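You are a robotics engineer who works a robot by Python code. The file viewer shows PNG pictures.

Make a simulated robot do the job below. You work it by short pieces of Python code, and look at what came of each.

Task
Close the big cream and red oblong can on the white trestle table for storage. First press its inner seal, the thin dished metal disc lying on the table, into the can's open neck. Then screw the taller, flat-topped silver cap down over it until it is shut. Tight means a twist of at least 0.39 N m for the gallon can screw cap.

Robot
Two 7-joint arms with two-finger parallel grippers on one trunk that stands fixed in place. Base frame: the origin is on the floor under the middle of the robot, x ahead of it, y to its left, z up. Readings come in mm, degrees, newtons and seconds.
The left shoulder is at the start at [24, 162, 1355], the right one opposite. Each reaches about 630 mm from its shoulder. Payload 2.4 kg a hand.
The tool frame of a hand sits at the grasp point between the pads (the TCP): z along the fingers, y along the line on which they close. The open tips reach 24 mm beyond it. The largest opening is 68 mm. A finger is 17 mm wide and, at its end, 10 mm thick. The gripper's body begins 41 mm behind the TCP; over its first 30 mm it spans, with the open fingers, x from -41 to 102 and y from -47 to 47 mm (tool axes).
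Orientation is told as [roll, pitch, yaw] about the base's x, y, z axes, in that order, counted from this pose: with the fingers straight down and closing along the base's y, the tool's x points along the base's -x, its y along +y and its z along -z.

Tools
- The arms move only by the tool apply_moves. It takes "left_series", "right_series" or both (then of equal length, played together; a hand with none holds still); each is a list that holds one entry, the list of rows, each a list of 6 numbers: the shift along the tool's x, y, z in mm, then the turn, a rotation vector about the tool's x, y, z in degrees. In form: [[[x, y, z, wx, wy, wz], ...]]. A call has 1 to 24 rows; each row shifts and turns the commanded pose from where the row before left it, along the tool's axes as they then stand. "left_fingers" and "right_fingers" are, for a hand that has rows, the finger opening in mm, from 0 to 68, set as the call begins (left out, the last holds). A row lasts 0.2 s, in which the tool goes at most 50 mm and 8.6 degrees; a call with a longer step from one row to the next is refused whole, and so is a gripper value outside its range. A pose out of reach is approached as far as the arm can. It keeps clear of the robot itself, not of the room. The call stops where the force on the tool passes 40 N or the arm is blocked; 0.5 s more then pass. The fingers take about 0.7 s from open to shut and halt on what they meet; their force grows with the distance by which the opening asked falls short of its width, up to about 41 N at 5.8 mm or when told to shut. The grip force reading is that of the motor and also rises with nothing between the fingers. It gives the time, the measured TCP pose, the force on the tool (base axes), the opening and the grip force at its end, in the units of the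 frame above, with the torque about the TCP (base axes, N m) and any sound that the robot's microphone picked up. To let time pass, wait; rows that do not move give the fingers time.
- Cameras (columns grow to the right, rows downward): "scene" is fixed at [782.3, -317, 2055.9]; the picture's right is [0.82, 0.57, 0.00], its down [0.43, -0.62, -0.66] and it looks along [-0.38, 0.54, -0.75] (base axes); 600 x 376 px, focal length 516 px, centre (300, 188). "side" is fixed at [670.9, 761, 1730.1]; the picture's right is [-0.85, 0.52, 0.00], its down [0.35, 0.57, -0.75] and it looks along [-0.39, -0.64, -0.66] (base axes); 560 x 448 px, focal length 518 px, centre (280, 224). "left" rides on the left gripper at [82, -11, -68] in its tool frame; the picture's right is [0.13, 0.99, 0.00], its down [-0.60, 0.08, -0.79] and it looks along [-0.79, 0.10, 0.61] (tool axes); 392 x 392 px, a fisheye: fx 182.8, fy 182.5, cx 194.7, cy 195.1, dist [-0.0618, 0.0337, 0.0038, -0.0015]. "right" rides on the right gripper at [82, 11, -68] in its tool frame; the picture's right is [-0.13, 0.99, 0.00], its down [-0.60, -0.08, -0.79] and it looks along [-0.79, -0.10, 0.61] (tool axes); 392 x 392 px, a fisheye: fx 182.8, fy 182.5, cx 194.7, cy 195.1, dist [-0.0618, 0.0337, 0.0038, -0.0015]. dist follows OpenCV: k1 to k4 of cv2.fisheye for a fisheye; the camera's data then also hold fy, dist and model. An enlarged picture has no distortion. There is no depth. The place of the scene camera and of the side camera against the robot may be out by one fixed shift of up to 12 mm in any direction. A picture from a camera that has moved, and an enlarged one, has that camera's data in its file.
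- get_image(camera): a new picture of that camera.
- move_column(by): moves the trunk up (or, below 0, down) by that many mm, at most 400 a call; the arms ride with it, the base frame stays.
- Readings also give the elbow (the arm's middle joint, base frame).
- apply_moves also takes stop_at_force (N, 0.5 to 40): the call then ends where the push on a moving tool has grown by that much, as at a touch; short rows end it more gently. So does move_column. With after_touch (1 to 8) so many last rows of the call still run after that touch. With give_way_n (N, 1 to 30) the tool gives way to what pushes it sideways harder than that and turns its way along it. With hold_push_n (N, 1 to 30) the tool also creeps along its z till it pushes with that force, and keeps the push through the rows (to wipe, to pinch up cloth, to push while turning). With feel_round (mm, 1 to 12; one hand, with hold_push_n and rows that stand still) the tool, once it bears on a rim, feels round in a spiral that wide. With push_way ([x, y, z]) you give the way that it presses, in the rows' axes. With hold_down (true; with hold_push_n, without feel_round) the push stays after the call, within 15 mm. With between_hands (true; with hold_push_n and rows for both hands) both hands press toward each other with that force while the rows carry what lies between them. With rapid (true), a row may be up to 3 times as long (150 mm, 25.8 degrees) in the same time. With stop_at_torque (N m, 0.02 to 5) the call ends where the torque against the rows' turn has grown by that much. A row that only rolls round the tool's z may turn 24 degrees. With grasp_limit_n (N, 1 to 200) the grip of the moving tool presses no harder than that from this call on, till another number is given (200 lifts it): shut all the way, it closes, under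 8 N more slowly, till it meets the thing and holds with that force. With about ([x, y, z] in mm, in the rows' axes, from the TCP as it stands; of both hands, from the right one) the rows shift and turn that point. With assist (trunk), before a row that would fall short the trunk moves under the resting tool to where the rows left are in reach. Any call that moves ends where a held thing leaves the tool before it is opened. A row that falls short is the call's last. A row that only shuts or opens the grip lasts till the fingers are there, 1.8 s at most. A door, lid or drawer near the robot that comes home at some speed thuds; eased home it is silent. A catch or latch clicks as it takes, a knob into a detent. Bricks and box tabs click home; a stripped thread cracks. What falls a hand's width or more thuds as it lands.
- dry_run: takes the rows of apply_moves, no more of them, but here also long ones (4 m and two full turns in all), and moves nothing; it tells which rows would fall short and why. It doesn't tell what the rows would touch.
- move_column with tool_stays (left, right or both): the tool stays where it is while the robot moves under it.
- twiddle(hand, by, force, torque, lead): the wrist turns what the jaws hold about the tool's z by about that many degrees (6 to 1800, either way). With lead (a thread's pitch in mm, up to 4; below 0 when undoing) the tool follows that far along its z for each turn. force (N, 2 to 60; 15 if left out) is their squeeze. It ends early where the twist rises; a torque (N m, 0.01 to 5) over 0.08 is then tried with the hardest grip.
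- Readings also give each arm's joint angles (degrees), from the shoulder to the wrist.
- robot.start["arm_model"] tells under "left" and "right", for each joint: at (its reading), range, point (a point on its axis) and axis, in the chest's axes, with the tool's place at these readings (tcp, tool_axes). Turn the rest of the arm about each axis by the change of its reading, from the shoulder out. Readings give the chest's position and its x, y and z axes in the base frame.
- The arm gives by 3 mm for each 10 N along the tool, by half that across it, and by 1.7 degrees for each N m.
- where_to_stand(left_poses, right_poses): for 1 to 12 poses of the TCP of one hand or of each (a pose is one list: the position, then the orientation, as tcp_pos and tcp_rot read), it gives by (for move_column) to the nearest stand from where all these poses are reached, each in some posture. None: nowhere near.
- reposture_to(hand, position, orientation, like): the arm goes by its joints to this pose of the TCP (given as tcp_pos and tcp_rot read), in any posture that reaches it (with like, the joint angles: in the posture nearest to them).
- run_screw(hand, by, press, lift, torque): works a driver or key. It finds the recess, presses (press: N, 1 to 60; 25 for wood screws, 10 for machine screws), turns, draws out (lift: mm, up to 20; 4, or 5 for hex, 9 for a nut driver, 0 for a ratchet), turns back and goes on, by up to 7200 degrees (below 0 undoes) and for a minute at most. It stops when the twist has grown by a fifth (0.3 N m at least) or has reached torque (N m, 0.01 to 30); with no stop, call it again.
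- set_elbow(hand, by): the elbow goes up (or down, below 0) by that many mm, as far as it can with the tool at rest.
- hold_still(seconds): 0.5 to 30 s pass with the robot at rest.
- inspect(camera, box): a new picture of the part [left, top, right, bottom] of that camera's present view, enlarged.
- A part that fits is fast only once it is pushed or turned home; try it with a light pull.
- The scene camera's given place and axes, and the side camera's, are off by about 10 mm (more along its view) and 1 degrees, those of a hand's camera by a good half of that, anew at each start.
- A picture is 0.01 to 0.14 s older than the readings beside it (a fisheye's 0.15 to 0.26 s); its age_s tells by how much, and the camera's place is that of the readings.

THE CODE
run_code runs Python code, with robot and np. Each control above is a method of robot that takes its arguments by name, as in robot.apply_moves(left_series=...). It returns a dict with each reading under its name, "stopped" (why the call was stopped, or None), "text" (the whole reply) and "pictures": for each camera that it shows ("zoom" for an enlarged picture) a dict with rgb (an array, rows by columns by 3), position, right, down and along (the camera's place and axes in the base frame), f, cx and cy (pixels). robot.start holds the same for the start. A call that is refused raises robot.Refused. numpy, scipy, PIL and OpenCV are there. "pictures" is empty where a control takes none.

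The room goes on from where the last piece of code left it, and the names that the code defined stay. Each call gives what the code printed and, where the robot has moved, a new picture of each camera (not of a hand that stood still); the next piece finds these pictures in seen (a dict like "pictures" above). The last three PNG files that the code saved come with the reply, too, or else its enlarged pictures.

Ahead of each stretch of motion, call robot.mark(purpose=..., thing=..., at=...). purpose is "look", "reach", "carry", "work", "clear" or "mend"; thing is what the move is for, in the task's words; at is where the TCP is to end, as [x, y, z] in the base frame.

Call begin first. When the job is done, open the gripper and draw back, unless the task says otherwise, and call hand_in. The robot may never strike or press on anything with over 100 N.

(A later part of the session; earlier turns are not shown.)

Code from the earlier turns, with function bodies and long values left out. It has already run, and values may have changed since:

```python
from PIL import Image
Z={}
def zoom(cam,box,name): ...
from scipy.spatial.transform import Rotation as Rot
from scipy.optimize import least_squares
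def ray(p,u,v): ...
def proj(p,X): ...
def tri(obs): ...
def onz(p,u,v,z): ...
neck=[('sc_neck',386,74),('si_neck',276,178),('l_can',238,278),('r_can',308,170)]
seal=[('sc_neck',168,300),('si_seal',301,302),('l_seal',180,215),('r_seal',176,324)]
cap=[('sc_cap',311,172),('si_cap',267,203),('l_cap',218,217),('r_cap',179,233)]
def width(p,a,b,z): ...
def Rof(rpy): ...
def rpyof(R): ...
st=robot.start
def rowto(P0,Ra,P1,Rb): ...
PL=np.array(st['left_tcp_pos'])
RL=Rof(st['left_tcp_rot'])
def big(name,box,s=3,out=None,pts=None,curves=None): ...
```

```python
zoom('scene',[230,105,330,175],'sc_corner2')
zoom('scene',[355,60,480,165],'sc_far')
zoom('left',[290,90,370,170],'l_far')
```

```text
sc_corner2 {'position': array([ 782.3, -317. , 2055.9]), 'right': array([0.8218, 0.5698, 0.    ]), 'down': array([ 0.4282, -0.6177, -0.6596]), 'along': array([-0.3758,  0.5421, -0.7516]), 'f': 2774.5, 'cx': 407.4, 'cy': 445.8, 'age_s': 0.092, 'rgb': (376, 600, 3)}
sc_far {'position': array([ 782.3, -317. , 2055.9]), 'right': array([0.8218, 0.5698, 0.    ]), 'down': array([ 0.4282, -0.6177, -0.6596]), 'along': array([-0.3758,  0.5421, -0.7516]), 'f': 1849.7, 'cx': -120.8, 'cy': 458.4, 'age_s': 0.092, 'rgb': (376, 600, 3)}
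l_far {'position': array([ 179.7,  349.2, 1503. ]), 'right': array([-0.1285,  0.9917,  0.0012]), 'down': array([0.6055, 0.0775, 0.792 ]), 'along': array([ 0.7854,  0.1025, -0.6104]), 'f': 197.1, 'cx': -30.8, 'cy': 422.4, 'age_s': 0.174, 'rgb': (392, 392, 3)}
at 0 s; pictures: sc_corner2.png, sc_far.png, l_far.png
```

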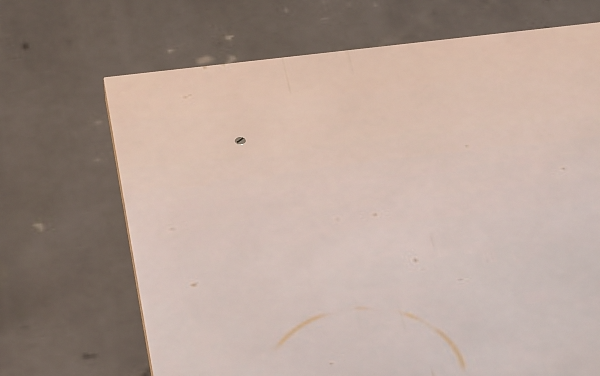

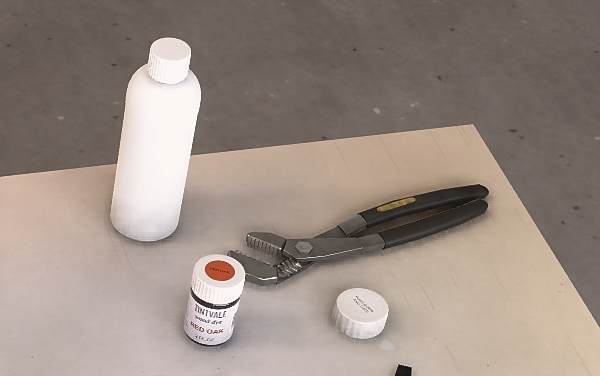

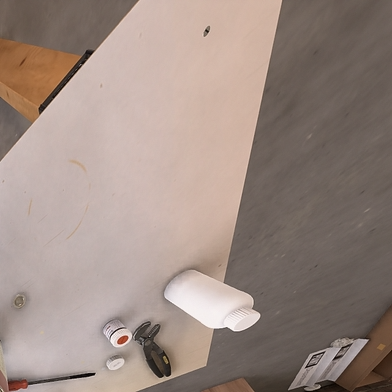

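```python
CAM={'sc':0,'si':1,'l':2,'r':3}
def camof(n): return CAM[n.split('_')[0]]
def corr(p,c):
    B=np.stack([p['right'],p['down'],p['along']],1)
    U,_,Vt=np.linalg.svd(B);B=U@Vt
    B2=B@Rot.from_rotvec(np.radians(c[3:6])).as_matrix()
    q=dict(p);q['position']=p['position']+B@c[:3];q['right'],q['down'],q['along']=B2.T
    return q
PR=np.array(st['right_tcp_pos']);RR=Rof(st['right_tcp_rot'])
PTS={'neck':neck,'seal':seal,'cap':cap,
 'T_corner':[('r_corner',77,209),('si_corner',187,99),('l_corner',127,202)],
 'T_screw':[('r_corner',245,195),('si_corner',278,298),('l_corner',255,221),('sc_corner',262,321)],
 'T_screw2':[('sc_corner2',240,140.5),('l_far',206,31)],
 'T_corner3':[('sc_far',472,124),('l_far',205,366)],
 'dye':[('sc_far',220,270),('l_far',123,340)],
 'bott':[('sc_far',170,49),('l_far',247,320)],
 'T_s1':[('si_seal',170,297),('l_seal',136,245)],
 'T_s2':[('si_seal',400,286),('l_seal',204,165)],
 'T_c1':[('sc_cap',510,115),('l_cap',337,270),('r_cap',263,268)],
}
# finger observations: (pic, handP, handR, sx, y, ztag, u, v)
FO=[('l_t1',PL,RL,1,-34,0,246,86),('l_t1',PL,RL,-1,-34,0,259,193),('l_t2',PL,RL,1,34,0,146,78),('l_t2',PL,RL,-1,34,0,97,177),
('l_f1',PL,RL,1,-34,1,189,287),('l_f1',PL,RL,-1,-34,1,205,321),('l_f2',PL,RL,1,34,1,173,272),('l_f2',PL,RL,-1,34,1,141,302),
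('si_ltips',PL,RL,-1,-34,0,95,213),('si_ltips',PL,RL,1,-34,0,162,194),('si_ltips',PL,RL,-1,34,0,338,374),
('sc_lhand',PL,RL,-1,34,0,379,263),('sc_lhand',PL,RL,1,34,0,354,254),('sc_lhand',PL,RL,-1,-34,0,299,332),
('sc_rhand',PR,RR,-1,-34,0,277,327),('sc_rhand',PR,RR,-1,34,0,423,187),
('r_f1',PR,RR,1,-34,0,257,65),('r_f1',PR,RR,-1,-34,0,281,120),('r_f1',PR,RR,1,-34,1,196,295),
('r_f2',PR,RR,1,34,0,136,73),('r_f2',PR,RR,-1,34,0,127,133),('r_f2',PR,RR,1,34,1,216,304)]
def bundle(PTS,FO,free=True,verbose=True):
    names=list(PTS)
    x0=np.concatenate([np.zeros(24),[24,-38,8.5,0,950]]+[tri(PTS[n])[0] for n in names])
    def res(x,show=False):
        c=x[:24].reshape(4,6);zt,zb,hw,dy,tz=x[24:29];X=x[29:].reshape(-1,3);r=[]
        cache={}
        def cp(n):
            if n not in cache: cache[n]=corr(Z[n],c[camof(n)])
            return cache[n]
        for n,Xi in zip(names,X):
            for p,u,v in PTS[n]:
                e=proj(cp(p),Xi)[0]-[u,v];sg=np.hypot(1.0,Z[p]['f']*0.0005);r+=list(e/sg)
                if show and np.abs(e/sg).max()>1.5: print(n,p,e.round(1))
            if n.startswith('T_'): r.append((Xi[2]-tz)/0.2)
        for p,P,R,sx,y,tag,u,v in FO:
            e=proj(cp(p),P+R@np.array([sx*hw,y+np.sign(y)*dy,zb if tag else zt]))[0]-[u,v];r+=list(e/2.5)
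            if show and np.abs(e).max()>3: print('finger',p,sx,y,tag,e.round(1))
        for i in range(4):
            s=1 if i<2 else .6
            r+=list(c[i,:3]/(12*s))+list(c[i,3:]/(1*s))
        r+=[(zt-24)/(5 if free else .05),(hw-8.5)/.5,dy/.5]
        return np.array(r)
    s=least_squares(res,x0);x=s.x
    if verbose:
        res(x,True);print('cost',s.cost,len(s.fun)-len(x));print(x[:24].reshape(4,6).round(2),x[24:29].round(2))
        sd=np.sqrt(np.diag(np.linalg.inv(s.jac.T@s.jac)))
        print('sd',sd[24:29].round(2))
        for i,n in enumerate(names): print(n,x[29+3*i:32+3*i].round(1),sd[29+3*i:32+3*i].round(1))
    return x[:24].reshape(4,6),dict(zip(names,x[29:].reshape(-1,3))),x[24:29]
CC,XP,GP=bundle(PTS,FO)
```

```text
cost 12.760579613660598 81
[[-6.800e+00 -7.420e+00  6.170e+00 -2.300e-01  6.600e-01 -2.100e-01]
 [ 4.770e+00 -9.000e-01  1.151e+01  3.300e-01 -1.400e-01  2.000e-02]
 [ 6.500e-01 -8.160e+00 -7.360e+00  2.600e-01 -5.300e-01 -6.500e-01]
 [-3.970e+00  4.620e+00  2.700e+00  1.000e-02 -6.000e-01  2.000e-02]] [ 2.2880e+01 -3.1030e+01  7.9100e+00  3.4000e-01  9.5407e+02]
sd [3.32 3.32 0.14 0.21 3.91]
neck [ 457.   428.6 1210.1] [0.9 0.8 3.5]
seal [353.9 490.6 959. ] [1.6 1.  3.9]
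cap [557.  216.5 967. ] [1.7 0.9 3.9]
T_corner [559.7 -14.7 954.1] [1.9 1.2 3.9]
T_screw [563.5  83.3 954.1] [1.8 1.  3.9]
T_screw2 [ 25.3 623.8 954.1] [2.4 1.9 3.9]
T_corner3 [ 460.1 1150.1  954.1] [2.6 3.7 3.9]
dye [ 383.9  763.3 1022.5] [2.  3.4 4.9]
bott [ 270.3  856.  1136. ] [1.8 3.5 4.5]
T_s1 [370.4 476.4 954.1] [1.6 1.  3.9]
T_s2 [335.4 495.8 954.1] [1.6 1.  3.9]
T_c1 [587.5 264.7 954.1] [1.8 1.  3.9]
at 0 s; pictures: none, as the robot has not moved
```

```python
CC,XP,GP=bundle(PTS,FO,free=False)
def cz(n): return corr(Z[n],CC[camof(n)])
N,S,C=XP['neck'],XP['seal'],XP['cap'];TZ=GP[4]
def circ(c,r,n=60,z=None):
    a=np.linspace(0,2*np.pi,n,endpoint=False)
    return np.stack([c[0]+r*np.cos(a),c[1]+r*np.sin(a),np.full(n,c[2] if z is None else z)],1)
# can top outline
for zt in (1190,1195):
  print(zt,[onz(cz('si_can'),u,v,zt)[:2].round().tolist() for u,v in [(150,47),(470,114),(500,155),(462,305),(405,335),(62,257),(33,210),(105,72)]])
  print(zt,[onz(cz('sc_top'),u,v,zt)[:2].round().tolist() for u,v in [(243,292),(191,100),(215,74),(345,62),(378,86),(441,265),(415,300),(285,313)]])
print('handle',tri([(cz('si_can'),187,188),(cz('sc_top'),386,178)]),tri([(cz('si_can'),243,75),(cz('sc_top'),270,191)]))
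big('si_seal',[190,190,410,410],3,curves=[proj(cz('si_seal'),circ(S,15.2)),proj(cz('si_seal'),circ(S,11.6)),proj(cz('si_seal'),circ(S,11.6,z=TZ))])
big('sc_cap',[210,80,410,280],3,curves=[proj(cz('sc_cap'),circ(C,18.3)),proj(cz('sc_cap'),circ(C,18.3,z=TZ))])
big('si_neck',[170,110,390,330],3,curves=[proj(cz('si_neck'),circ(N,13.6)),proj(cz('si_neck'),circ(N,12.1)),proj(cz('si_neck'),circ(N,19,z=N[2]-17))])
```

```text
cost 12.817459967678655 81
[[-6.77e+00 -6.73e+00  6.91e+00 -2.30e-01  6.60e-01 -2.10e-01]
 [ 4.77e+00 -8.00e-02  1.22e+01  3.30e-01 -1.40e-01  2.00e-02]
 [ 6.50e-01 -9.05e+00 -6.69e+00  2.60e-01 -5.30e-01 -6.50e-01]
 [-3.96e+00  3.74e+00  3.36e+00  1.00e-02 -6.00e-01  2.00e-02]] [ 2.400e+01 -2.992e+01  7.910e+00  3.400e-01  9.529e+02]
sd [0.05 0.4  0.14 0.21 1.84]
neck [ 457.   428.6 1209. ] [0.9 0.8 1. ]
seal [353.9 490.7 957.9] [1.6 1.  1.8]
cap [557.1 216.5 965.8] [1.6 0.9 1.8]
T_corner [559.8 -14.7 952.9] [1.9 1.2 1.9]
T_screw [563.5  83.2 952.9] [1.8 1.  1.8]
T_screw2 [ 25.3 623.8 952.9] [2.4 1.9 1.9]
T_corner3 [ 460.1 1150.2  952.9] [2.6 3.7 1.9]
dye [ 383.9  763.3 1021.3] [2.  3.4 3.5]
bott [ 270.2  856.  1134.9] [1.8 3.5 2.9]
T_s1 [370.4 476.4 952.9] [1.6 1.  1.8]
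T_s2 [335.4 495.8 952.9] [1.6 1.  1.8]
T_c1 [587.6 264.7 952.9] [1.8 1.  1.9]
1190 [[503.0, 299.0], [410.0, 398.0], [411.0, 421.0], [460.0, 470.0], [484.0, 470.0], [575.0, 376.0], [576.0, 350.0], [525.0, 302.0]]
1190 [[501.0, 308.0], [411.0, 406.0], [412.0, 430.0], [466.0, 480.0], [490.0, 474.0], [575.0, 381.0], [575.0, 354.0], [525.0, 309.0]]
1195 [[505.0, 303.0], [412.0, 401.0], [413.0, 424.0], [462.0, 473.0], [486.0, 472.0], [576.0, 379.0], [577.0, 354.0], [526.0, 306.0]]
1195 [[503.0, 305.0], [413.0, 402.0], [414.0, 426.0], [468.0, 475.0], [491.0, 469.0], [576.0, 377.0], [576.0, 350.0], [526.0, 305.0]]
handle (array([ 531.2,  393. , 1219.1]), [1.6, 1.6]) (array([ 487. ,  353.6, 1216. ]), [0.5, 0.5])
at 0 s; pictures: si_seal_big.png, sc_cap_big.png, si_neck_big.png
```

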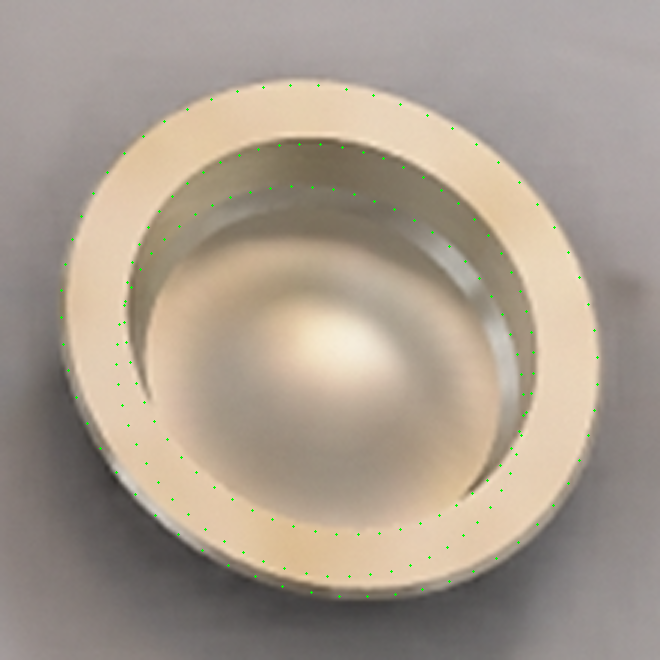

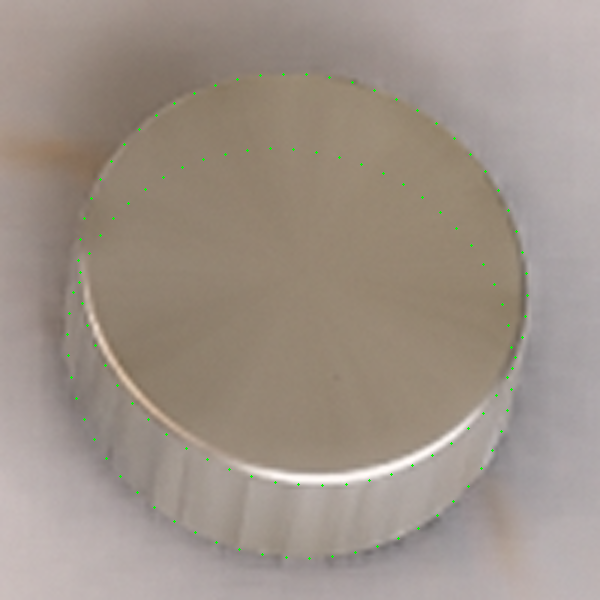

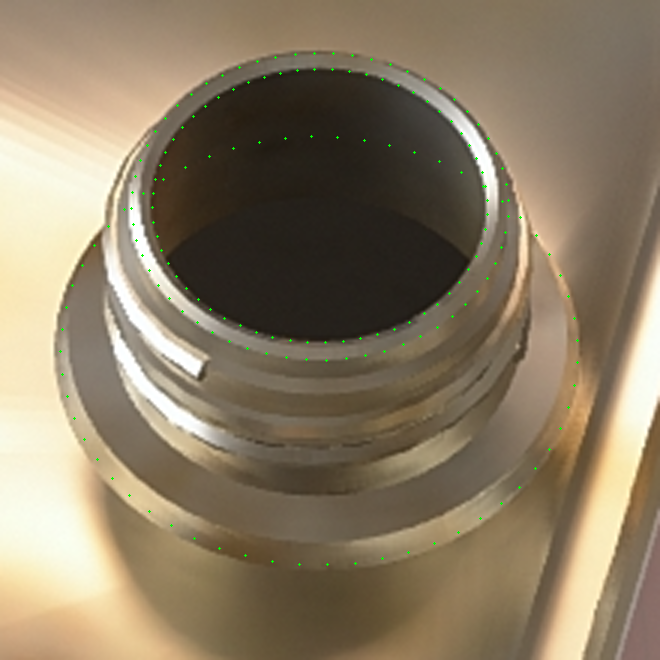

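```python
AM=st['arm_model']['left']
def fk(q,cp,cA,hand='left'):
    M=st['arm_model'][hand]
    R=np.eye(3);t=np.zeros(3);pts=[]
    for i in range(7):
        p=np.array(M['point'][i]);a=np.array(M['axis'][i]);a=a/np.linalg.norm(a)
        pts.append(R@p+t)
        Ri=Rot.from_rotvec(a*np.radians(q[i]-M['at'][i])).as_matrix()
        t=R@(p-Ri@p)+t;R=R@Ri
    A=np.array(cA).T
    return np.array(cp)+A@(R@np.array(M['tcp'])+t),A@R@np.array(M['tool_axes']).T,[np.array(cp)+A@p for p in pts]
cp0=np.array(st['chest position']);cA0=st['chest axes']
P,R,pts=fk(st['left_joint angles'],cp0,cA0);print(P,R.round(3),np.array(pts).round())
def Rlean(az,t):
    a,t=np.radians(az),np.radians(t)
    e=np.array([np.cos(a),np.sin(a),0]);k=np.array([0,0,1.])
    z=np.sin(t)*e-np.cos(t)*k;x=np.cos(t)*e+np.sin(t)*k
    return np.stack([x,np.cross(z,x),z],1)
RNG=np.array(AM['range'])
def ik(P,R,q0,cp,cA=cA0,w=0.02):
    def res(q):
        p,r,_=fk(q,cp,cA)
        return np.concatenate([p-P,3*np.degrees(Rot.from_matrix(r.T@R).as_rotvec()),w*(q-q0)])
    s=least_squares(res,np.clip(q0,RNG[:,0]+1,RNG[:,1]-1),bounds=(RNG[:,0],RNG[:,1]))
    return s.x,np.linalg.norm(s.fun[:6]),fk(s.x,cp,cA)[2][3]
def pose6(P,R): return [float(x) for x in list(P)+list(rpyof(R))]
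G=np.array([-4.5,0,20.5])
for t in (30,35,40,45):
    L={'seal':[(S,45)],'neck':[(N,32),(N+[0,0,25],32)],'cap':[(C-[0,0,7],12)],'turn':[(N,32+45),(N,32-45)]}
    L['seal+neck']=L['seal']+L['neck'];L['all']=sum(L.values(),[])
    print(t,{k:robot.where_to_stand(left_poses=[pose6(p-Rlean(a,t)@G,Rlean(a,t)) for p,a in v])['by'] for k,v in L.items()})
q0=np.array([-3,110,24,70,-56,60,0.])
for dz in (0,-100,-200):
  for n,p,a in [('pre',np.array([370,460,1270.]),40),('seal',S,45),('neck',N,32),('n+',N,82),('n-',N,-18),('cap',C,12)]:
    R=Rlean(a,40);q,e,el=ik(p-R@G,R,q0,cp0+[-dz*.06,0,dz]);print(dz,n,q.round(),round(e,1),el.round())
```

```text
[ 256.717182    357.00951474 1434.47577673] [[-1.    -0.     0.004]
 [-0.     1.     0.001]
 [-0.004  0.001 -1.   ]] [[  24.  101. 1355.]
 [  24.  162. 1355.]
 [  26.  221. 1397.]
 [  57.  351. 1501.]
 [ 118.  368. 1542.]
 [ 256.  357. 1601.]
 [ 256.  357. 1546.]]
30 {'seal': -200.0, 'neck': 0.0, 'cap': -300.0, 'turn': None, 'seal+neck': -100.0, 'all': None}
35 {'seal': -200.0, 'neck': 0.0, 'cap': -300.0, 'turn': None, 'seal+neck': -100.0, 'all': None}
40 {'seal': -200.0, 'neck': 0.0, 'cap': -300.0, 'turn': 0.0, 'seal+neck': -100.0, 'all': None}
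45 {'seal': -100.0, 'neck': 0.0, 'cap': -300.0, 'turn': 0.0, 'seal+neck': -100.0, 'all': -100.0}
0 pre [  -7.  106.    7.   96. -107.   62.   57.] 0.0 [  59.  391. 1420.]
0 seal [  12.   43.   -5.   56. -161.   39.   41.] 0.0 [  84.  322. 1186.]
0 neck [-47. 129.  16.  77. -91.  33.  58.] 0.0 [ 155.  344. 1442.]
0 n+ [-66. 147.  26.  51. -83.  66.  95.] 4.2 [ 223.  283. 1415.]
0 n- [-66. 119.  42.  47. -31.  50. -54.] 0.1 [ 151.  364. 1389.]
0 cap [  56.    9.  -51.   13. -151.   24.   30.] 22.1 [ 230.  178. 1232.]
-100 pre [ -2. 124.   3.  86. -83.  62.  45.] 0.0 [  62.  359. 1391.]
-100 seal [   1.   61.   -3.   84. -149.   56.   52.] 0.0 [  55.  371. 1138.]
-100 neck [-31. 133.  13.  74. -73.  45.  41.] 0.0 [ 140.  334. 1383.]
-100 n+ [-59. 147.  39.  41. -88.  82.  82.] 0.1 [ 222.  279. 1342.]
-100 n- [-51. 123.  40.  41. -36.  65. -47.] 0.1 [ 155.  354. 1328.]
-100 cap [ -66.  147.   24.   86. -130.   19.  103.] 82.1 [ 229.  284. 1314.]
-200 pre [ -8. 136.  13.  62. -67.  74.  28.] 0.0 [  87.  325. 1325.]
-200 seal [  -4.   98.  -15.   97. -125.   49.   72.] 0.1 [  63.  400. 1180.]
-200 neck [-28. 139.  19.  56. -61.  61.  26.] 0.0 [ 148.  313. 1306.]
-200 n+ [ -62.  147.   89.   30. -131.  100.   64.] 13.2 [ 228.  271. 1251.]
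-200 n- [-50. 136.  44.  13. -35.  85. -50.] 10.3 [ 192.  315. 1256.]
-200 cap [ -66.  147.   38.   78. -106.   32.   73.] 23.1 [ 236.  279. 1219.]
at 0 s; pictures: scene, side
```

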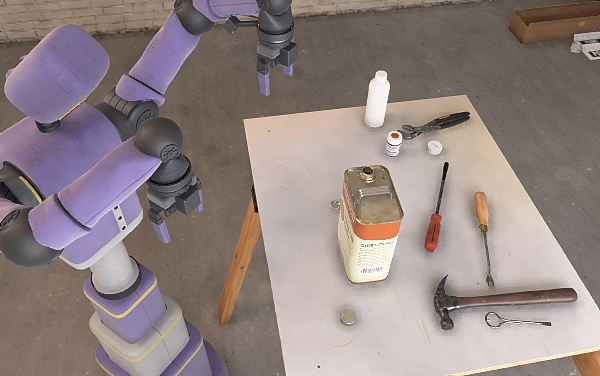

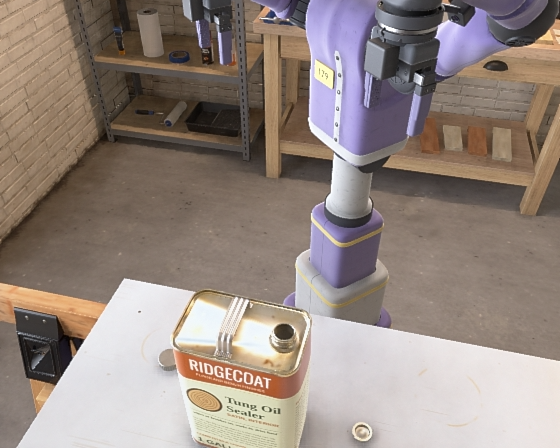

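```python
for q0 in (np.array([80,45,-50,60,-120,50,30.]),np.array([80,45,-50,60,60,-50,-130.]),np.array([100,55,-90,60,-90,50,40.]),np.array([110,55,-110,60,-70,50,20.])):
 print(q0)
 for dz in (-100,):
  for n,p,a in [('pre',np.array([370,460,1270.]),40),('seal',S,45),('neck',N,32),('n+',N,82),('n-',N,-18),('capup',C+[-40,0,280],12),('cap',C,12)]:
    R=Rlean(a,44);q,e,el=ik(p-R@G,R,q0,cp0+[-dz*.06,0,dz]);print(dz,n,q.round(),round(e,1),el.round())
```

```text
[  80.   45.  -50.   60. -120.   50.   30.]
-100 pre [  88.   78.  -48.   91. -124.   97.   39.] 0.0 [ 100.  392. 1269.]
-100 seal [  40.   81.  -70.   86. -150.   42.   88.] 0.0 [  76.  394. 1212.]
-100 neck [  82.   66.  -55.   79. -128.   82.   37.] 0.0 [ 149.  371. 1253.]
-100 n+ [  94.   40.  -66.   47. -152.  102.   74.] 0.0 [ 228.  296. 1277.]
-100 n- [ 84.  61. -41.  47. -96.  82. -37.] 0.0 [ 161.  364. 1259.]
-100 capup [  93.   39.  -61.   80. -127.   89.   43.] 0.0 [ 230.  294. 1275.]
-100 cap [  59.   28.  -65.   55. -150.   48.   50.] 0.0 [ 225.  253. 1148.]
[  80.   45.  -50.   60.   60.  -50. -130.]
-100 pre [  89.   78.  -50.   91.   56.  -97. -141.] 0.0 [  99.  392. 1270.]
-100 seal [ 42.  81. -73.  86.  30. -41. -92.] 0.0 [  76.  395. 1213.]
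-100 neck [  84.   66.  -57.   79.   53.  -81. -142.] 0.0 [ 147.  372. 1255.]
-100 n+ [  95.   40.  -70.   47.   31. -102. -105.] 0.0 [ 227.  297. 1280.]
-100 n- [ 143.   75. -137.   86.   90.  -47. -172.] 66.2 [  93.  389. 1306.]
-100 capup [  95.   40.  -64.   80.   54.  -88. -136.] 0.0 [ 228.  297. 1280.]
-100 cap [  62.   29.  -70.   55.   32.  -47. -128.] 0.0 [ 227.  256. 1154.]
[100.  55. -90.  60. -90.  50.  40.]
-100 pre [ 118.   80.  -84.   91. -118.   92.   42.] 0.0 [  87.  394. 1287.]
-100 seal [  69.   81. -105.   86. -151.   39.   94.] 0.0 [  85.  395. 1226.]
-100 neck [ 110.   69.  -95.   79. -115.   71.   44.] 0.0 [ 135.  376. 1290.]
-100 n+ [ 112.   40. -110.   47. -118.   92.   84.] 0.0 [ 219.  297. 1317.]
-100 n- [102.  66. -80.  47. -74.  73. -38.] 0.0 [ 147.  370. 1283.]
-100 capup [ 115.   42.  -98.   80. -108.   73.   52.] 0.0 [ 209.  303. 1332.]
-100 cap [  75.   30. -101.   55. -135.   39.   67.] 0.0 [ 241.  258. 1190.]
[ 110.   55. -110.   60.  -70.   50.   20.]
-100 pre [ 133.   80. -102.   91. -115.   89.   43.] 0.0 [  82.  394. 1295.]
-100 seal [  79.   80. -117.   86. -151.   38.   97.] 0.1 [  89.  394. 1231.]
-100 neck [ 125.   67. -115.   79. -109.   66.   46.] 0.0 [ 131.  374. 1309.]
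-100 n+ [ 120.   36. -134.   47.  -99.   84.   86.] 0.0 [ 218.  287. 1338.]
-100 n- [ 113.   66. -101.   47.  -62.   68.  -40.] 0.0 [ 143.  370. 1297.]
-100 capup [ 127.   39. -117.   80.  -97.   63.   54.] 0.0 [ 199.  296. 1362.]
-100 cap [  80.   28. -112.   55. -130.   35.   72.] 0.0 [ 246.  254. 1203.]
at 0 s; pictures: none, as the robot has not moved
```

```python
T=43
qs=np.array(st['left_joint angles'])
cpd=cp0+[6,0,-100]
Rs=Rlean(45,T)
Ppre=np.array([335,475,1235.])
qf,e,el=ik(Ppre,Rs,np.array([105,60,-100,70,-80,55,20.]),cpd);print(qf.round(),e,el)
for s in np.linspace(0,1,11):
    P,R,pts=fk(qs+(qf-qs)*s,cpd,cA0);print(round(s,1),P.round(),R[:,2].round(2),pts[3].round(),pts[5].round())
print(rpyof(Rs))
```

```text
[ 115.   90.  -90.   99. -120.   86.   48.] 0.015592288168984468 [  52.25742129  401.64893013 1265.46850477]
0.0 [ 263.  357. 1334.] [ 0.  0. -1.] [  63.  351. 1401.] [ 262.  357. 1501.]
0.1 [ 286.  451. 1347.] [ 0.33  0.37 -0.87] [  37.  362. 1389.] [ 232.  389. 1492.]
0.2 [ 290.  531. 1387.] [ 0.49  0.69 -0.53] [  16.  372. 1372.] [ 207.  417. 1475.]
0.3 [ 287.  573. 1434.] [ 0.58  0.81 -0.11] [1.000e+00 3.810e+02 1.351e+03] [ 190.  439. 1452.]
0.4 [ 295.  569. 1468.] [0.68 0.69 0.25] [  -6.  388. 1329.] [ 182.  454. 1426.]
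0.5 [ 318.  528. 1471.] [0.81 0.4  0.42] [  -7.  394. 1308.] [ 183.  461. 1401.]
0.6 [ 348.  471. 1436.] [0.94 0.07 0.34] [-1.000e+00  3.990e+02  1.289e+03] [ 192.  460. 1379.]
0.7 [ 370.  423. 1369.] [ 0.98 -0.17  0.04] [   9.  401. 1275.] [ 207.  451. 1363.]
0.8 [ 376.  408. 1294.] [ 0.92 -0.17 -0.36] [  23.  403. 1266.] [ 224.  437. 1354.]
0.9 [ 363.  431. 1241.] [ 0.74  0.08 -0.67] [  38.  403. 1262.] [ 241.  417. 1352.]
1.0 [ 335.  475. 1235.] [ 0.48  0.48 -0.73] [  52.  402. 1265.] [ 255.  395. 1356.]
[   0.   43. -135.]
at 0 s; pictures: none, as the robot has not moved
```

```python
robot.mark(purpose='reach',thing='inner seal',at=[float(x) for x in Ppre])
r=robot.move_column(by=-100);print(r['text'])
r=robot.reposture_to(hand='left',position=[float(x) for x in Ppre],orientation=[float(x) for x in rpyof(Rs)],like=[float(x) for x in qf]);print(r['text'])
last=r
```

```text
time: 1.8
left_tcp_pos: [261.9, 359.8, 1333.6]
left_tcp_rot: [-0.1, 0.0, 0.0]
left_wrist_force: [-0.2, -0.4, -0.3]
left_wrist_torque: [-0.01, 0.01, -0.02]
left_gripper_width: 67.9
left_finger_force: 0.0
left_joint angles: [-0.2, 124.3, 25.1, 79.7, 123.0, -113.9, 5.5]
left_elbow: [58.6, 354.6, 1397.7]
right_tcp_pos: [328.5, 3.0, 1298.6]
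right_tcp_rot: [-0.2, 0.0, -0.1]
right_wrist_force: [0.1, 0.0, 0.1]
right_wrist_torque: [0.04, -0.01, -0.02]
right_gripper_width: 68.2
right_finger_force: 0.2
right_joint angles: [116.9, 10.2, -72.9, 75.7, -69.8, 115.4, -106.2]
right_elbow: [242.8, -180.1, 1361.3]
trunk travel left (down, up): [-468.0, 381.0]
chest position: [14.6, 2.3, 1256.3]
chest axes: [[0.9991, -0.0001, -0.0421], [0.0, 1.0, -0.002], [0.0421, 0.002, 0.9991]]
time: 6.8
left_tcp_pos: [335.3, 475.4, 1235.1]
left_tcp_rot: [0.1, 42.9, -135.2]
left_wrist_force: [0.5, 0.1, -0.2]
left_wrist_torque: [0.03, 0.0, 0.0]
left_gripper_width: 67.9
left_finger_force: 0.1
left_joint angles: [91.3, 91.2, -63.9, 100.3, -119.1, 86.9, 48.2]
left_elbow: [48.2, 403.5, 1264.2]
right_tcp_pos: [328.3, 2.8, 1298.1]
right_tcp_rot: [-0.2, 0.0, -0.1]
right_wrist_force: [0.2, -0.2, -0.6]
right_wrist_torque: [-0.02, 0.02, -0.06]
right_gripper_width: 68.2
right_finger_force: 0.1
right_joint angles: [117.1, 10.2, -72.8, 75.3, -69.7, 115.6, -106.4]
right_elbow: [244.2, -178.7, 1363.9]
trunk travel left (down, up): [-468.0, 381.0]
chest position: [15.6, 3.3, 1254.0]
chest axes: [[0.9991, -0.0001, -0.043], [0.0, 1.0, -0.0025], [0.043, 0.0025, 0.9991]]
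at 7 s; pictures: scene, right, left, side
```

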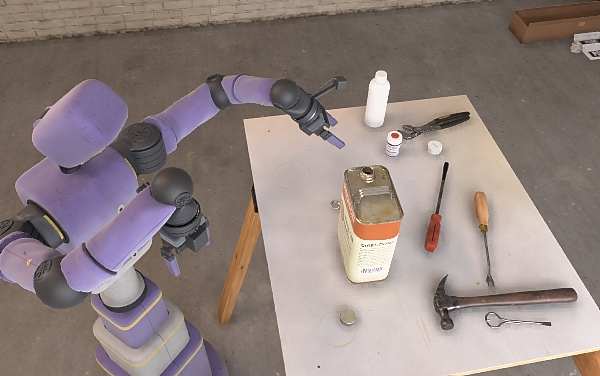

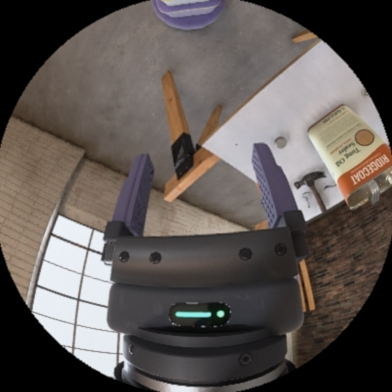

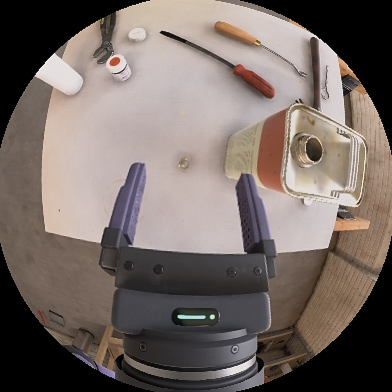

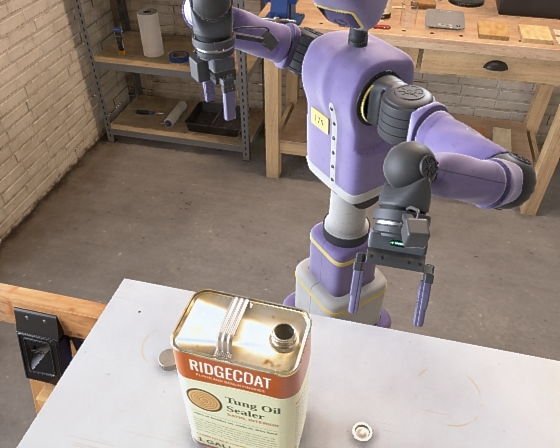

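```python
def zoom(cam,box,name):
    r=robot.inspect(camera=cam,box=[int(round(b)) for b in box])
    p=r['pictures']['zoom']; Z[name]=p
    Image.fromarray(p['rgb']).save(name+'.png')
    return p
def cur(r=None):
    r=r or last
    return np.array(r['left_tcp_pos']),Rof(r['left_tcp_rot'])
P1,R1=cur()
Z['l_full1']=seen['left']
zoom('left',[164,142,204,182],'l_seal1')
zoom('left',[285,122,340,177],'l_neck1')
zoom('side',[340,250,445,335],'si_tips1')
print(proj(cz('l_seal1'),[S,XP['T_s1'],XP['T_s2']]),proj(cz('l_neck1'),N))
print(proj(cz('si_tips1'),[P1+R1@np.array([x,y,24]) for y in (-34.3,34.3) for x in (7.9,-7.9)]))
p=seen['left'];print(R1.T@(p['position']-P1),R1.T@p['along'])
print(proj(cz('l_full1'),[XP[k] for k in ['T_screw2','dye','T_corner','T_screw','cap']]))
```

```text
[[223.50435632 224.73104311]
 [304.23808318 226.84332553]
 [156.74668423 254.48230063]] [[194.47521762 234.99701168]]
[[404.38124005 414.70492673]
 [398.70433744 403.96092743]
 [100.31700712 356.88525639]
 [102.10364714 347.7462279 ]]
[ 82.58216779 -11.09833984 -69.20940988] [-0.7873141   0.10246327  0.60800608]
[[ 61.17915493 211.24528137]
 [117.3952054   61.11664448]
 [329.30932723 248.98670732]
 [323.13871354 229.7579326 ]
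 [310.69347107 200.45947234]]
at 7 s; pictures: l_seal1.png, l_neck1.png, si_tips1.png
```

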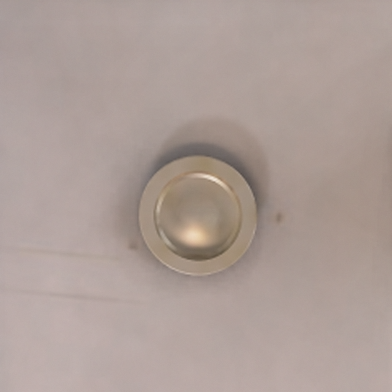

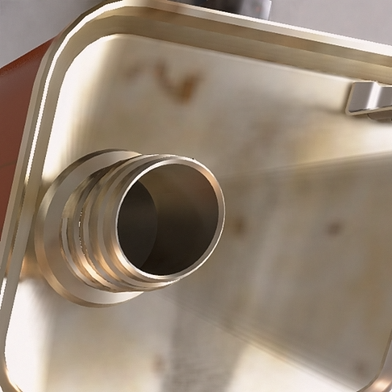

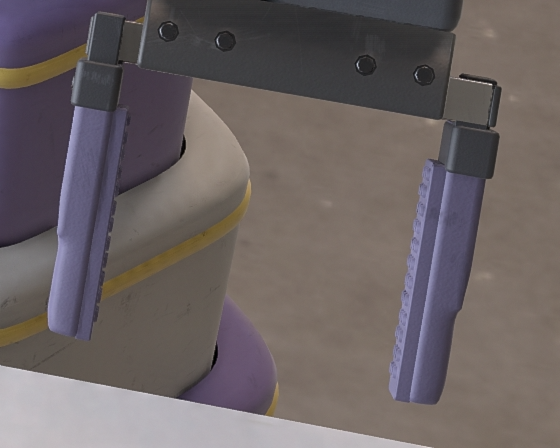

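```python
zoom('left',[35,195,80,240],'l_scr1')
zoom('left',[98,45,138,85],'l_dye1')
zoom('scene',[300,100,360,155],'sc_tips1')
print(proj(cz('l_scr1'),XP['T_screw2']),proj(cz('l_dye1'),XP['dye']))
print(proj(cz('sc_tips1'),[P1+R1@np.array([x,y,24]) for y in (-34.3,34.3) for x in (7.9,-7.9)]))
```

```text
[[258.98946449 146.49682659]] [[211.1034392  197.30836735]]
[[359.21345561 153.58813825]
 [325.2700562  180.13840917]
 [405.05174895 287.21410598]
 [369.60724137 314.00252477]]
at 7 s; pictures: l_scr1.png, l_dye1.png, sc_tips1.png
```

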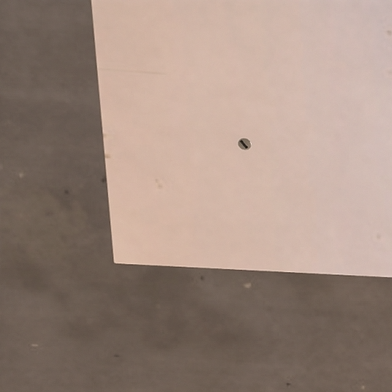

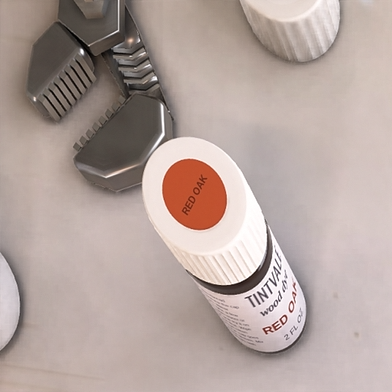

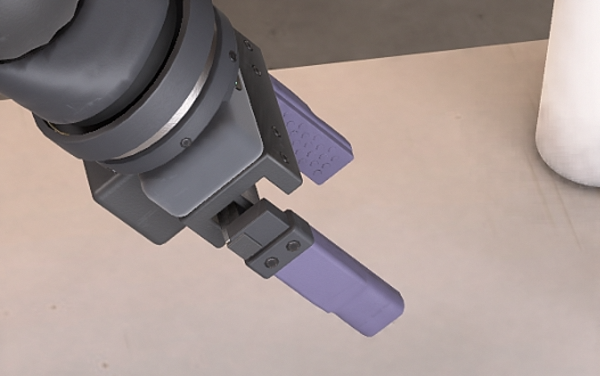

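```python
from scipy.ndimage import map_coordinates,gaussian_filter
def edgepts(p,c,r,sign=0,k=5,n=90,Rm=None,mask=None):
    im=gaussian_filter(p['rgb'].astype(float),(1,1,0))
    a=np.linspace(0,2*np.pi,n,endpoint=False);D=np.stack([np.cos(a),np.sin(a),0*a],1)
    if Rm is not None: D=D@Rm.T
    uv=proj(p,c+r*D);tg=np.roll(uv,-1,0)-np.roll(uv,1,0);nr=np.stack([tg[:,1],-tg[:,0]],1);nr/=np.linalg.norm(nr,axis=1)[:,None]
    nr*=np.sign(((uv-uv.mean(0))*nr).sum(1))[:,None]
    s=np.arange(-k,k+.01,.25);out=[]
    for i in range(n):
        if mask is not None and not mask(*uv[i]): continue
        q=uv[i]+s[:,None]*nr[i]
        if q.min()<1 or q[:,0].max()>im.shape[1]-2 or q[:,1].max()>im.shape[0]-2: continue
        v=np.stack([map_coordinates(im[...,ch],[q[:,1]-.5,q[:,0]-.5],order=1) for ch in range(3)],1)
        g=np.gradient(v,axis=0);m=np.linalg.norm(g,axis=1) if sign==0 else sign*g.sum(1)
        j=m.argmax()
        if 0<j<len(s)-1 and m[j]>.4: out.append(q[j])
    return np.array(out)
def fitcirc(p,uv0,z,r,sign=0,k=5,mask=None,show=None):
    c=onz(p,*uv0,z)
    for kk in (k,k*.7,max(2.5,k*.4)):
        E=edgepts(p,c,r,sign,kk,mask=mask);W=np.array([onz(p,u,v,z)[:2] for u,v in E])
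        s=least_squares(lambda x:np.linalg.norm(W-x[:2],axis=1)-x[2],[c[0],c[1],r],loss='cauchy',f_scale=.15)
        c=np.array([s.x[0],s.x[1],z]);r=s.x[2]
    uv=proj(p,c)[0]
    if show:
        cu=proj(p,circ(c,r));lo=np.maximum(cu.min(0)-25,0).astype(int);hi=(cu.max(0)+25).astype(int)
        big(p,[*lo,*hi],max(1,int(600/(hi-lo).max())),out=show,curves=[cu])
    return c,r,uv,np.median(np.abs(s.fun))
for n,uv in [('sc_neck',(386,74)),('si_neck',(276,178)),('l_can',(238,278)),('r_can',(308,170)),('l_neck1',(168,219))]:
    print(n,*[np.round(x,2) for x in fitcirc(cz(n),uv,N[2],12.1,sign=1,k=4,show='f_'+n if n in('sc_neck','l_neck1') else None)])
for n,uv in [('sc_neck',(168,300)),('si_seal',(301,302)),('l_seal',(180,215)),('l_seal1',(197.5,215.5))]:
    print(n,*[np.round(x,2) for x in fitcirc(cz(n),uv,S[2],15.2,sign=0,k=4,show='f_s'+n if n in('l_seal1',) else None)])
```

```text
sc_neck [ 457.78  428.87 1208.98] 12.21 [387.11  74.19] 0.09
si_neck [ 457.09  428.48 1208.98] 12.15 [275.93 177.83] 0.06
l_can [ 458.49  428.81 1208.98] 12.06 [238.85 280.2 ] 0.03
r_can [ 458.87  428.59 1208.98] 11.85 [304.24 172.7 ] 0.36
l_neck1 [ 453.72  435.19 1208.98] 11.9 [168.19 220.45] 0.0
sc_neck [354.25 490.22 957.88] 15.48 [168.93 300.28] 0.11
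si_seal [353.51 490.5  957.88] 15.1 [300.79 300.31] 0.03
l_seal [354.21 490.92 957.88] 15.44 [180.23 215.45] 0.05
l_seal1 [350.22 496.55 957.88] 15.43 [198.21 216.18] 0.06
at 7 s; pictures: f_sc_neck.png, f_l_neck1.png, f_sl_seal1.png
```

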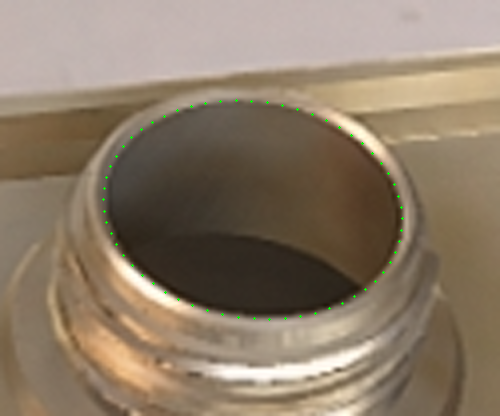

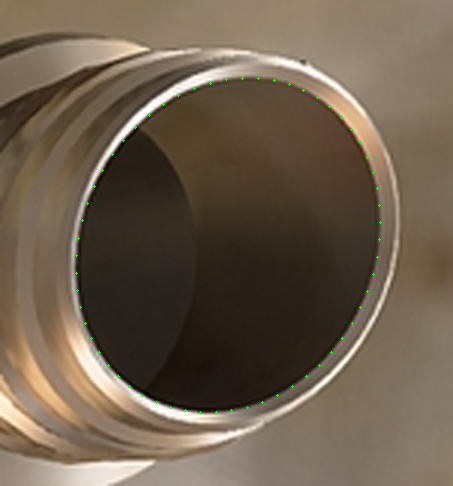

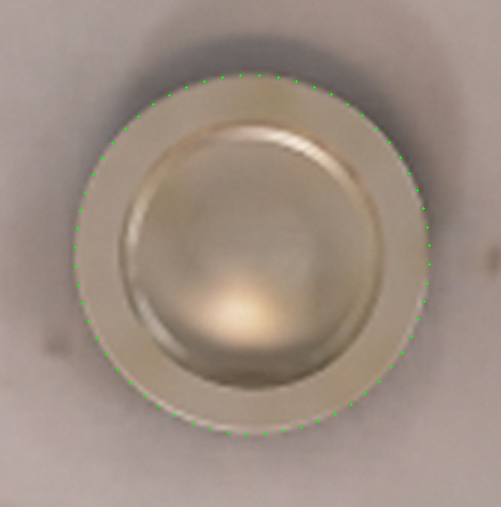

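```python
def orth(B):
    U,_,Vt=np.linalg.svd(B);return U@Vt
def Bof(p): return orth(np.stack([p['right'],p['down'],p['along']],1))
HE={2:(np.array([82.,-11,-68]),orth(RL.T@Bof(st['pictures']['left'])+R1.T@Bof(Z['l_full1']))),
    3:(np.array([82.,11,-68]),orth(RR.T@Bof(st['pictures']['right'])))}
STN={}
def station(name,P,R,pic=None,cam=2,cmd=None):
    Ps=[P,P];Rs_=R.copy()
    if pic is not None: Ps.append(pic['position']-R@HE[cam][0]);Rs_=Rs_+Bof(pic)@HE[cam][1].T
    if cmd is not None: Ps.append(cmd)
    STN[name]=(np.mean(Ps,0),orth(Rs_))
station('L0',PL,RL,st['pictures']['left']);station('R0',PR,RR,st['pictures']['right'],3);station('L1',P1,R1,Z['l_full1'],cmd=Ppre)
PST={n:('L0' if n[0]=='l' else 'R0') for n in Z if camof(n)>=2}
for n in ['l_seal1','l_neck1','l_scr1','l_dye1','l_full1']: PST[n]='L1'
FO2=[(p,'L0' if P is PL else 'R0',sx,y,tag,u,v) for p,P,R,sx,y,tag,u,v in FO]
FO2+=[('sc_tips1','L1',1,-34,0,354,157),('sc_tips1','L1',-1,-34,0,319,184),('si_tips1','L1',1,-34,0,398,401),('si_tips1','L1',1,34,0,90,340)]
PTS['neck']=[('sc_neck',387.1,74.2),('si_neck',275.9,177.8),('l_can',238.85,280.2),('l_neck1',168.2,220.45)]
PTS['seal']=[('sc_neck',168.9,300.3),('si_seal',300.8,300.3),('l_seal',180.2,215.45),('l_seal1',198.2,216.2),('r_seal',176,324)]
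PTS['T_s1'].append(('l_seal1',280,218));PTS['T_s2'].append(('l_seal1',133,245))
PTS['T_screw2'].append(('l_scr1',244.5,144));PTS['dye'].append(('l_dye1',194,195))
PTS['T_corner2']=[('l_scr1',114,263),('sc_corner2',104,77)]
def campic(n,c,S_):
    p=Z[n];k=camof(n)
    if k>=2:
        P,R=S_[PST[n]];q=dict(p);q['position']=P+R@HE[k][0];q['right'],q['down'],q['along']=(R@HE[k][1]).T;p=q
    return corr(p,c[k])
def bundle2(verbose=True,extra=None):
    global CC,XP,GP,SF
    names=list(PTS);sn=list(STN);n0=29+6*len(sn)
    x0=np.concatenate([CC.ravel(),GP,np.zeros(6*len(sn))]+[XP[n] if n in XP else tri(PTS[n])[0] for n in names])
    def unpack(x):
        d=x[29:n0].reshape(-1,6)
        return {s:(STN[s][0]+d[i,:3],Rot.from_rotvec(np.radians(d[i,3:])).as_matrix()@STN[s][1]) for i,s in enumerate(sn)},d
    def res(x,show=False):
        c=x[:24].reshape(4,6);zt,zb,hw,dy,tz=x[24:29];X=x[n0:].reshape(-1,3);r=[]
        S_,d=unpack(x);cache={}
        def cp(n):
            if n not in cache: cache[n]=campic(n,c,S_)
            return cache[n]
        for n,Xi in zip(names,X):
            for p,u,v in PTS[n]:
                e=proj(cp(p),Xi)[0]-[u,v];sg=np.hypot(.8,Z[p]['f']*0.0003);r+=list(e/sg)
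                if show and np.abs(e/sg).max()>1.5: print(n,p,e.round(1))
            if n.startswith('T_'): r.append((Xi[2]-tz)/0.2)
        for p,s,sx,y,tag,u,v in FO2:
            P,R=S_[s]
            e=proj(cp(p),P+R@np.array([sx*hw,y+np.sign(y)*dy,zb if tag else zt]))[0]-[u,v];r+=list(e/2.)
            if show and np.abs(e).max()>3: print('finger',p,sx,y,tag,e.round(1))
        for i in range(4):
            s=1 if i<2 else .6
            r+=list(c[i,:3]/(12*s))+list(c[i,3:]/(1*s))
        r+=[(zt-24)/.05,(hw-8.5)/.5,dy/.5]+list((d/[.7,.7,.7,.12,.12,.12]).ravel())
        return np.array(r)
    s=least_squares(res,x0,loss='soft_l1',f_scale=2,max_nfev=30);x=s.x
    CC,XP,GP=x[:24].reshape(4,6),dict(zip(names,x[n0:].reshape(-1,3))),x[24:29];SF,d=unpack(x)
    if verbose:
        res(x,True);print('cost',s.cost,len(s.fun)-len(x));print(CC.round(2),GP.round(2));print(sn,d.round(2))
        sd=np.sqrt(np.diag(np.linalg.inv(s.jac.T@s.jac)))
        for i,n in enumerate(names):
            if n in('neck','seal','cap'): print(n,XP[n].round(1),sd[n0+3*i:n0+3+3*i].round(1))
np.set_printoptions(suppress=True,linewidth=150)
bundle2()
def cz(n): return campic(n,CC,{**STN,**SF})
```

```text
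cap si_cap [3.4 0.7]
cost 22.94647505313247 101
[[-3.93 -5.47  5.41 -0.14  0.52 -0.21]
 [ 3.44  1.89  9.4   0.44  0.   -0.09]
 [ 2.28 -7.61 -9.64  0.33 -0.31 -0.6 ]
 [-3.95  3.62  3.22  0.09 -0.54 -0.08]] [ 24.   -30.2    7.94   0.57 951.69]
['L0', 'R0', 'L1'] [[ 0.07 -0.14 -0.54 -0.12  0.06 -0.06]
 [ 0.03  0.12  0.14  0.02 -0.01 -0.02]
 [-0.52 -1.94  0.25 -0.11 -0.07 -0.05]]
neck [ 457.4  429.8 1208.7] [0.7 0.8 0.7]
seal [352.6 492.1 957. ] [0.8 1.  1.3]
cap [556.6 217.5 964.6] [1.1 0.8 1.3]
at 7 s; pictures: none, as the robot has not moved
```

```python
from scipy.spatial.transform import Slerp
from scipy.interpolate import PchipInterpolator
CMD=[Ppre.copy(),Rs.copy()]
def rows_of(poses,start=None):
    P,R=start or CMD;rows=[]
    for p,r in poses:
        rows.append([float(x) for x in rowto(P,R,p,r)]);P,R=np.array(p,float),r
    return rows
def line(P,R,n=None,step=35,start=None):
    P0,Ra=start or CMD
    ang=np.degrees(Rot.from_matrix(Ra.T@R).magnitude())
    n=n or int(max(2,np.ceil(1.5*max(np.linalg.norm(P-P0)/step,ang/8))))
    s=np.arange(1,n+1)/n;s=3*s**2-2*s**3
    sl=Slerp([0,1],Rot.from_matrix([Ra,R]))
    return [(P0+(P-P0)*t,sl(min(t,1)).as_matrix()) for t in s]
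def brief(r):
    print({k:r[k] for k in r if k.startswith('left') or k in('stopped','time','chest position') or not(k.startswith('right') or k in('text','pictures','chest axes','trunk travel left (down, up)'))})
def go(poses,dry=True,**kw):
    global last,CMD
    rows=rows_of(poses)
    if dry:
        t=robot.dry_run(left_series=[rows])['text']
        if 'would fall short' in t: print('DRY:',t);return None
    r=robot.apply_moves(left_series=[rows],**kw);last=r;brief(r)
    if r['stopped']: CMD=[np.array(r['left_tcp_pos']),Rof(r['left_tcp_rot'])]
    else: CMD=[np.array(poses[-1][0],float),poses[-1][1]]
    print('cmd',CMD[0].round(1),rpyof(CMD[1]).round(1))
    return r
N,S,C=XP['neck'],XP['seal'],XP['cap'];TZ=GP[4]
G=np.array([-5.1,0,20.9])
Pg=S+[0.5,1.5,-0.5]-Rs@G
robot.mark(purpose='reach',thing='inner seal',at=[float(x) for x in Pg])
r=go(line(Pg+[0,0,22],Rs,step=42),left_fingers=44)
```

```text
{'stopped': None, 'time': 9.0, 'left_tcp_pos': [346.1, 485.9, 997.4], 'left_tcp_rot': [0.2, 42.9, -134.5], 'left_wrist_force': [0.8, 0.3, 0.6], 'left_wrist_torque': [-0.01, -0.03, -0.01], 'left_gripper_width': 44.1, 'left_finger_force': 0.1, 'left_joint angles': [61.5, 85.4, -88.7, 91.0, -144.5, 43.3, 85.0], 'left_elbow': [68.9, 398.4, 1229.8], "left joints allow a turn about the tool's z of": [260.0, -90.0], 'chest position': [15.8, 3.4, 1254.0]}
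cmd [345.7 486.1 997.2] [   0.   43. -135.]
at 9 s; pictures: scene, left, side
```

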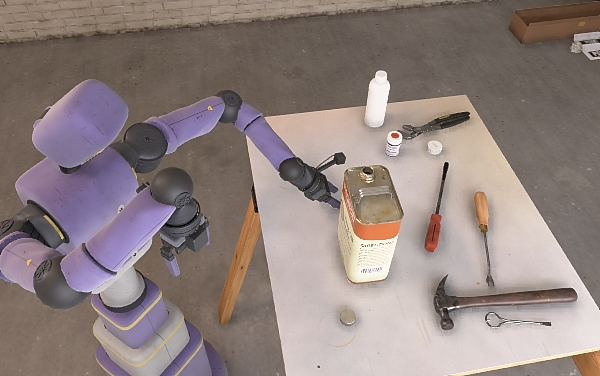

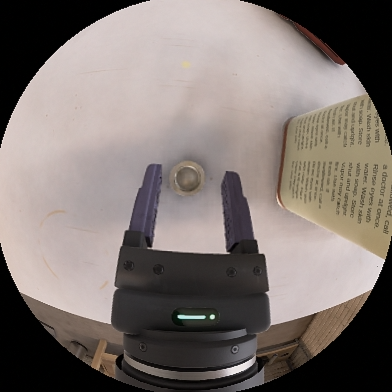

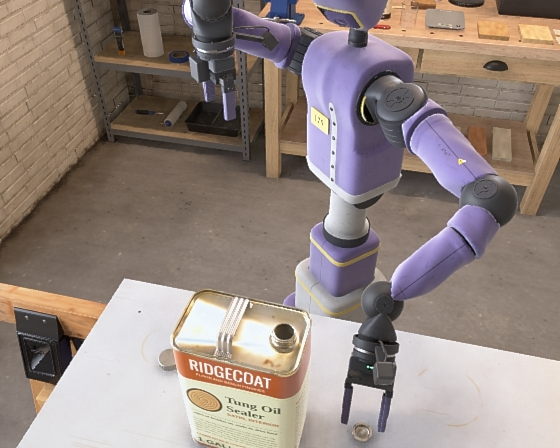

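```python
P2,R2=cur();station('L2',P2,R2,seen['left'],cmd=CMD[0])
zoom('left',[145,135,235,225],'l_seal2');PST['l_seal2']='L2'
zoom('side',[325,385,405,448],'si_tips2')
zoom('scene',[305,175,355,220],'sc_tips2')
print(proj(cz('l_seal2'),[S,XP['T_s1'],XP['T_s2']]))
tips=lambda P,R,w:[P+R@np.array([x,y,24]) for y in (-w/2-.5,w/2+.5) for x in (7.94,-7.94)]
for n in ['l_seal2','si_tips2','sc_tips2']: print(n,proj(cz(n),tips(*STN['L2'],44.1)).round(1).tolist())
f=fitcirc(cz('l_seal2'),proj(cz('l_seal2'),S)[0],S[2],15.3,k=10);print(f)
```

```text
[[200.65713879 214.12018906]
 [299.27165175 214.05616347]
 [117.85700603 246.97810737]]
l_seal2 [[81.6, 137.3], [82.7, 201.8], [346.9, 164.9], [324.3, 224.9]]
si_tips2 [[377.0, 350.6], [375.3, 324.2], [164.2, 303.7], [166.7, 278.5]]
sc_tips2 [[378.0, 126.7], [341.5, 153.0], [411.2, 230.8], [373.8, 257.1]]
(array([351.84225468, 492.76179257, 956.98439039]), np.float64(15.176239444505724), array([195.69868823, 214.01467404]), np.float64(0.38330138005230463))
at 9 s; pictures: l_seal2.png, si_tips2.png, sc_tips2.png
```

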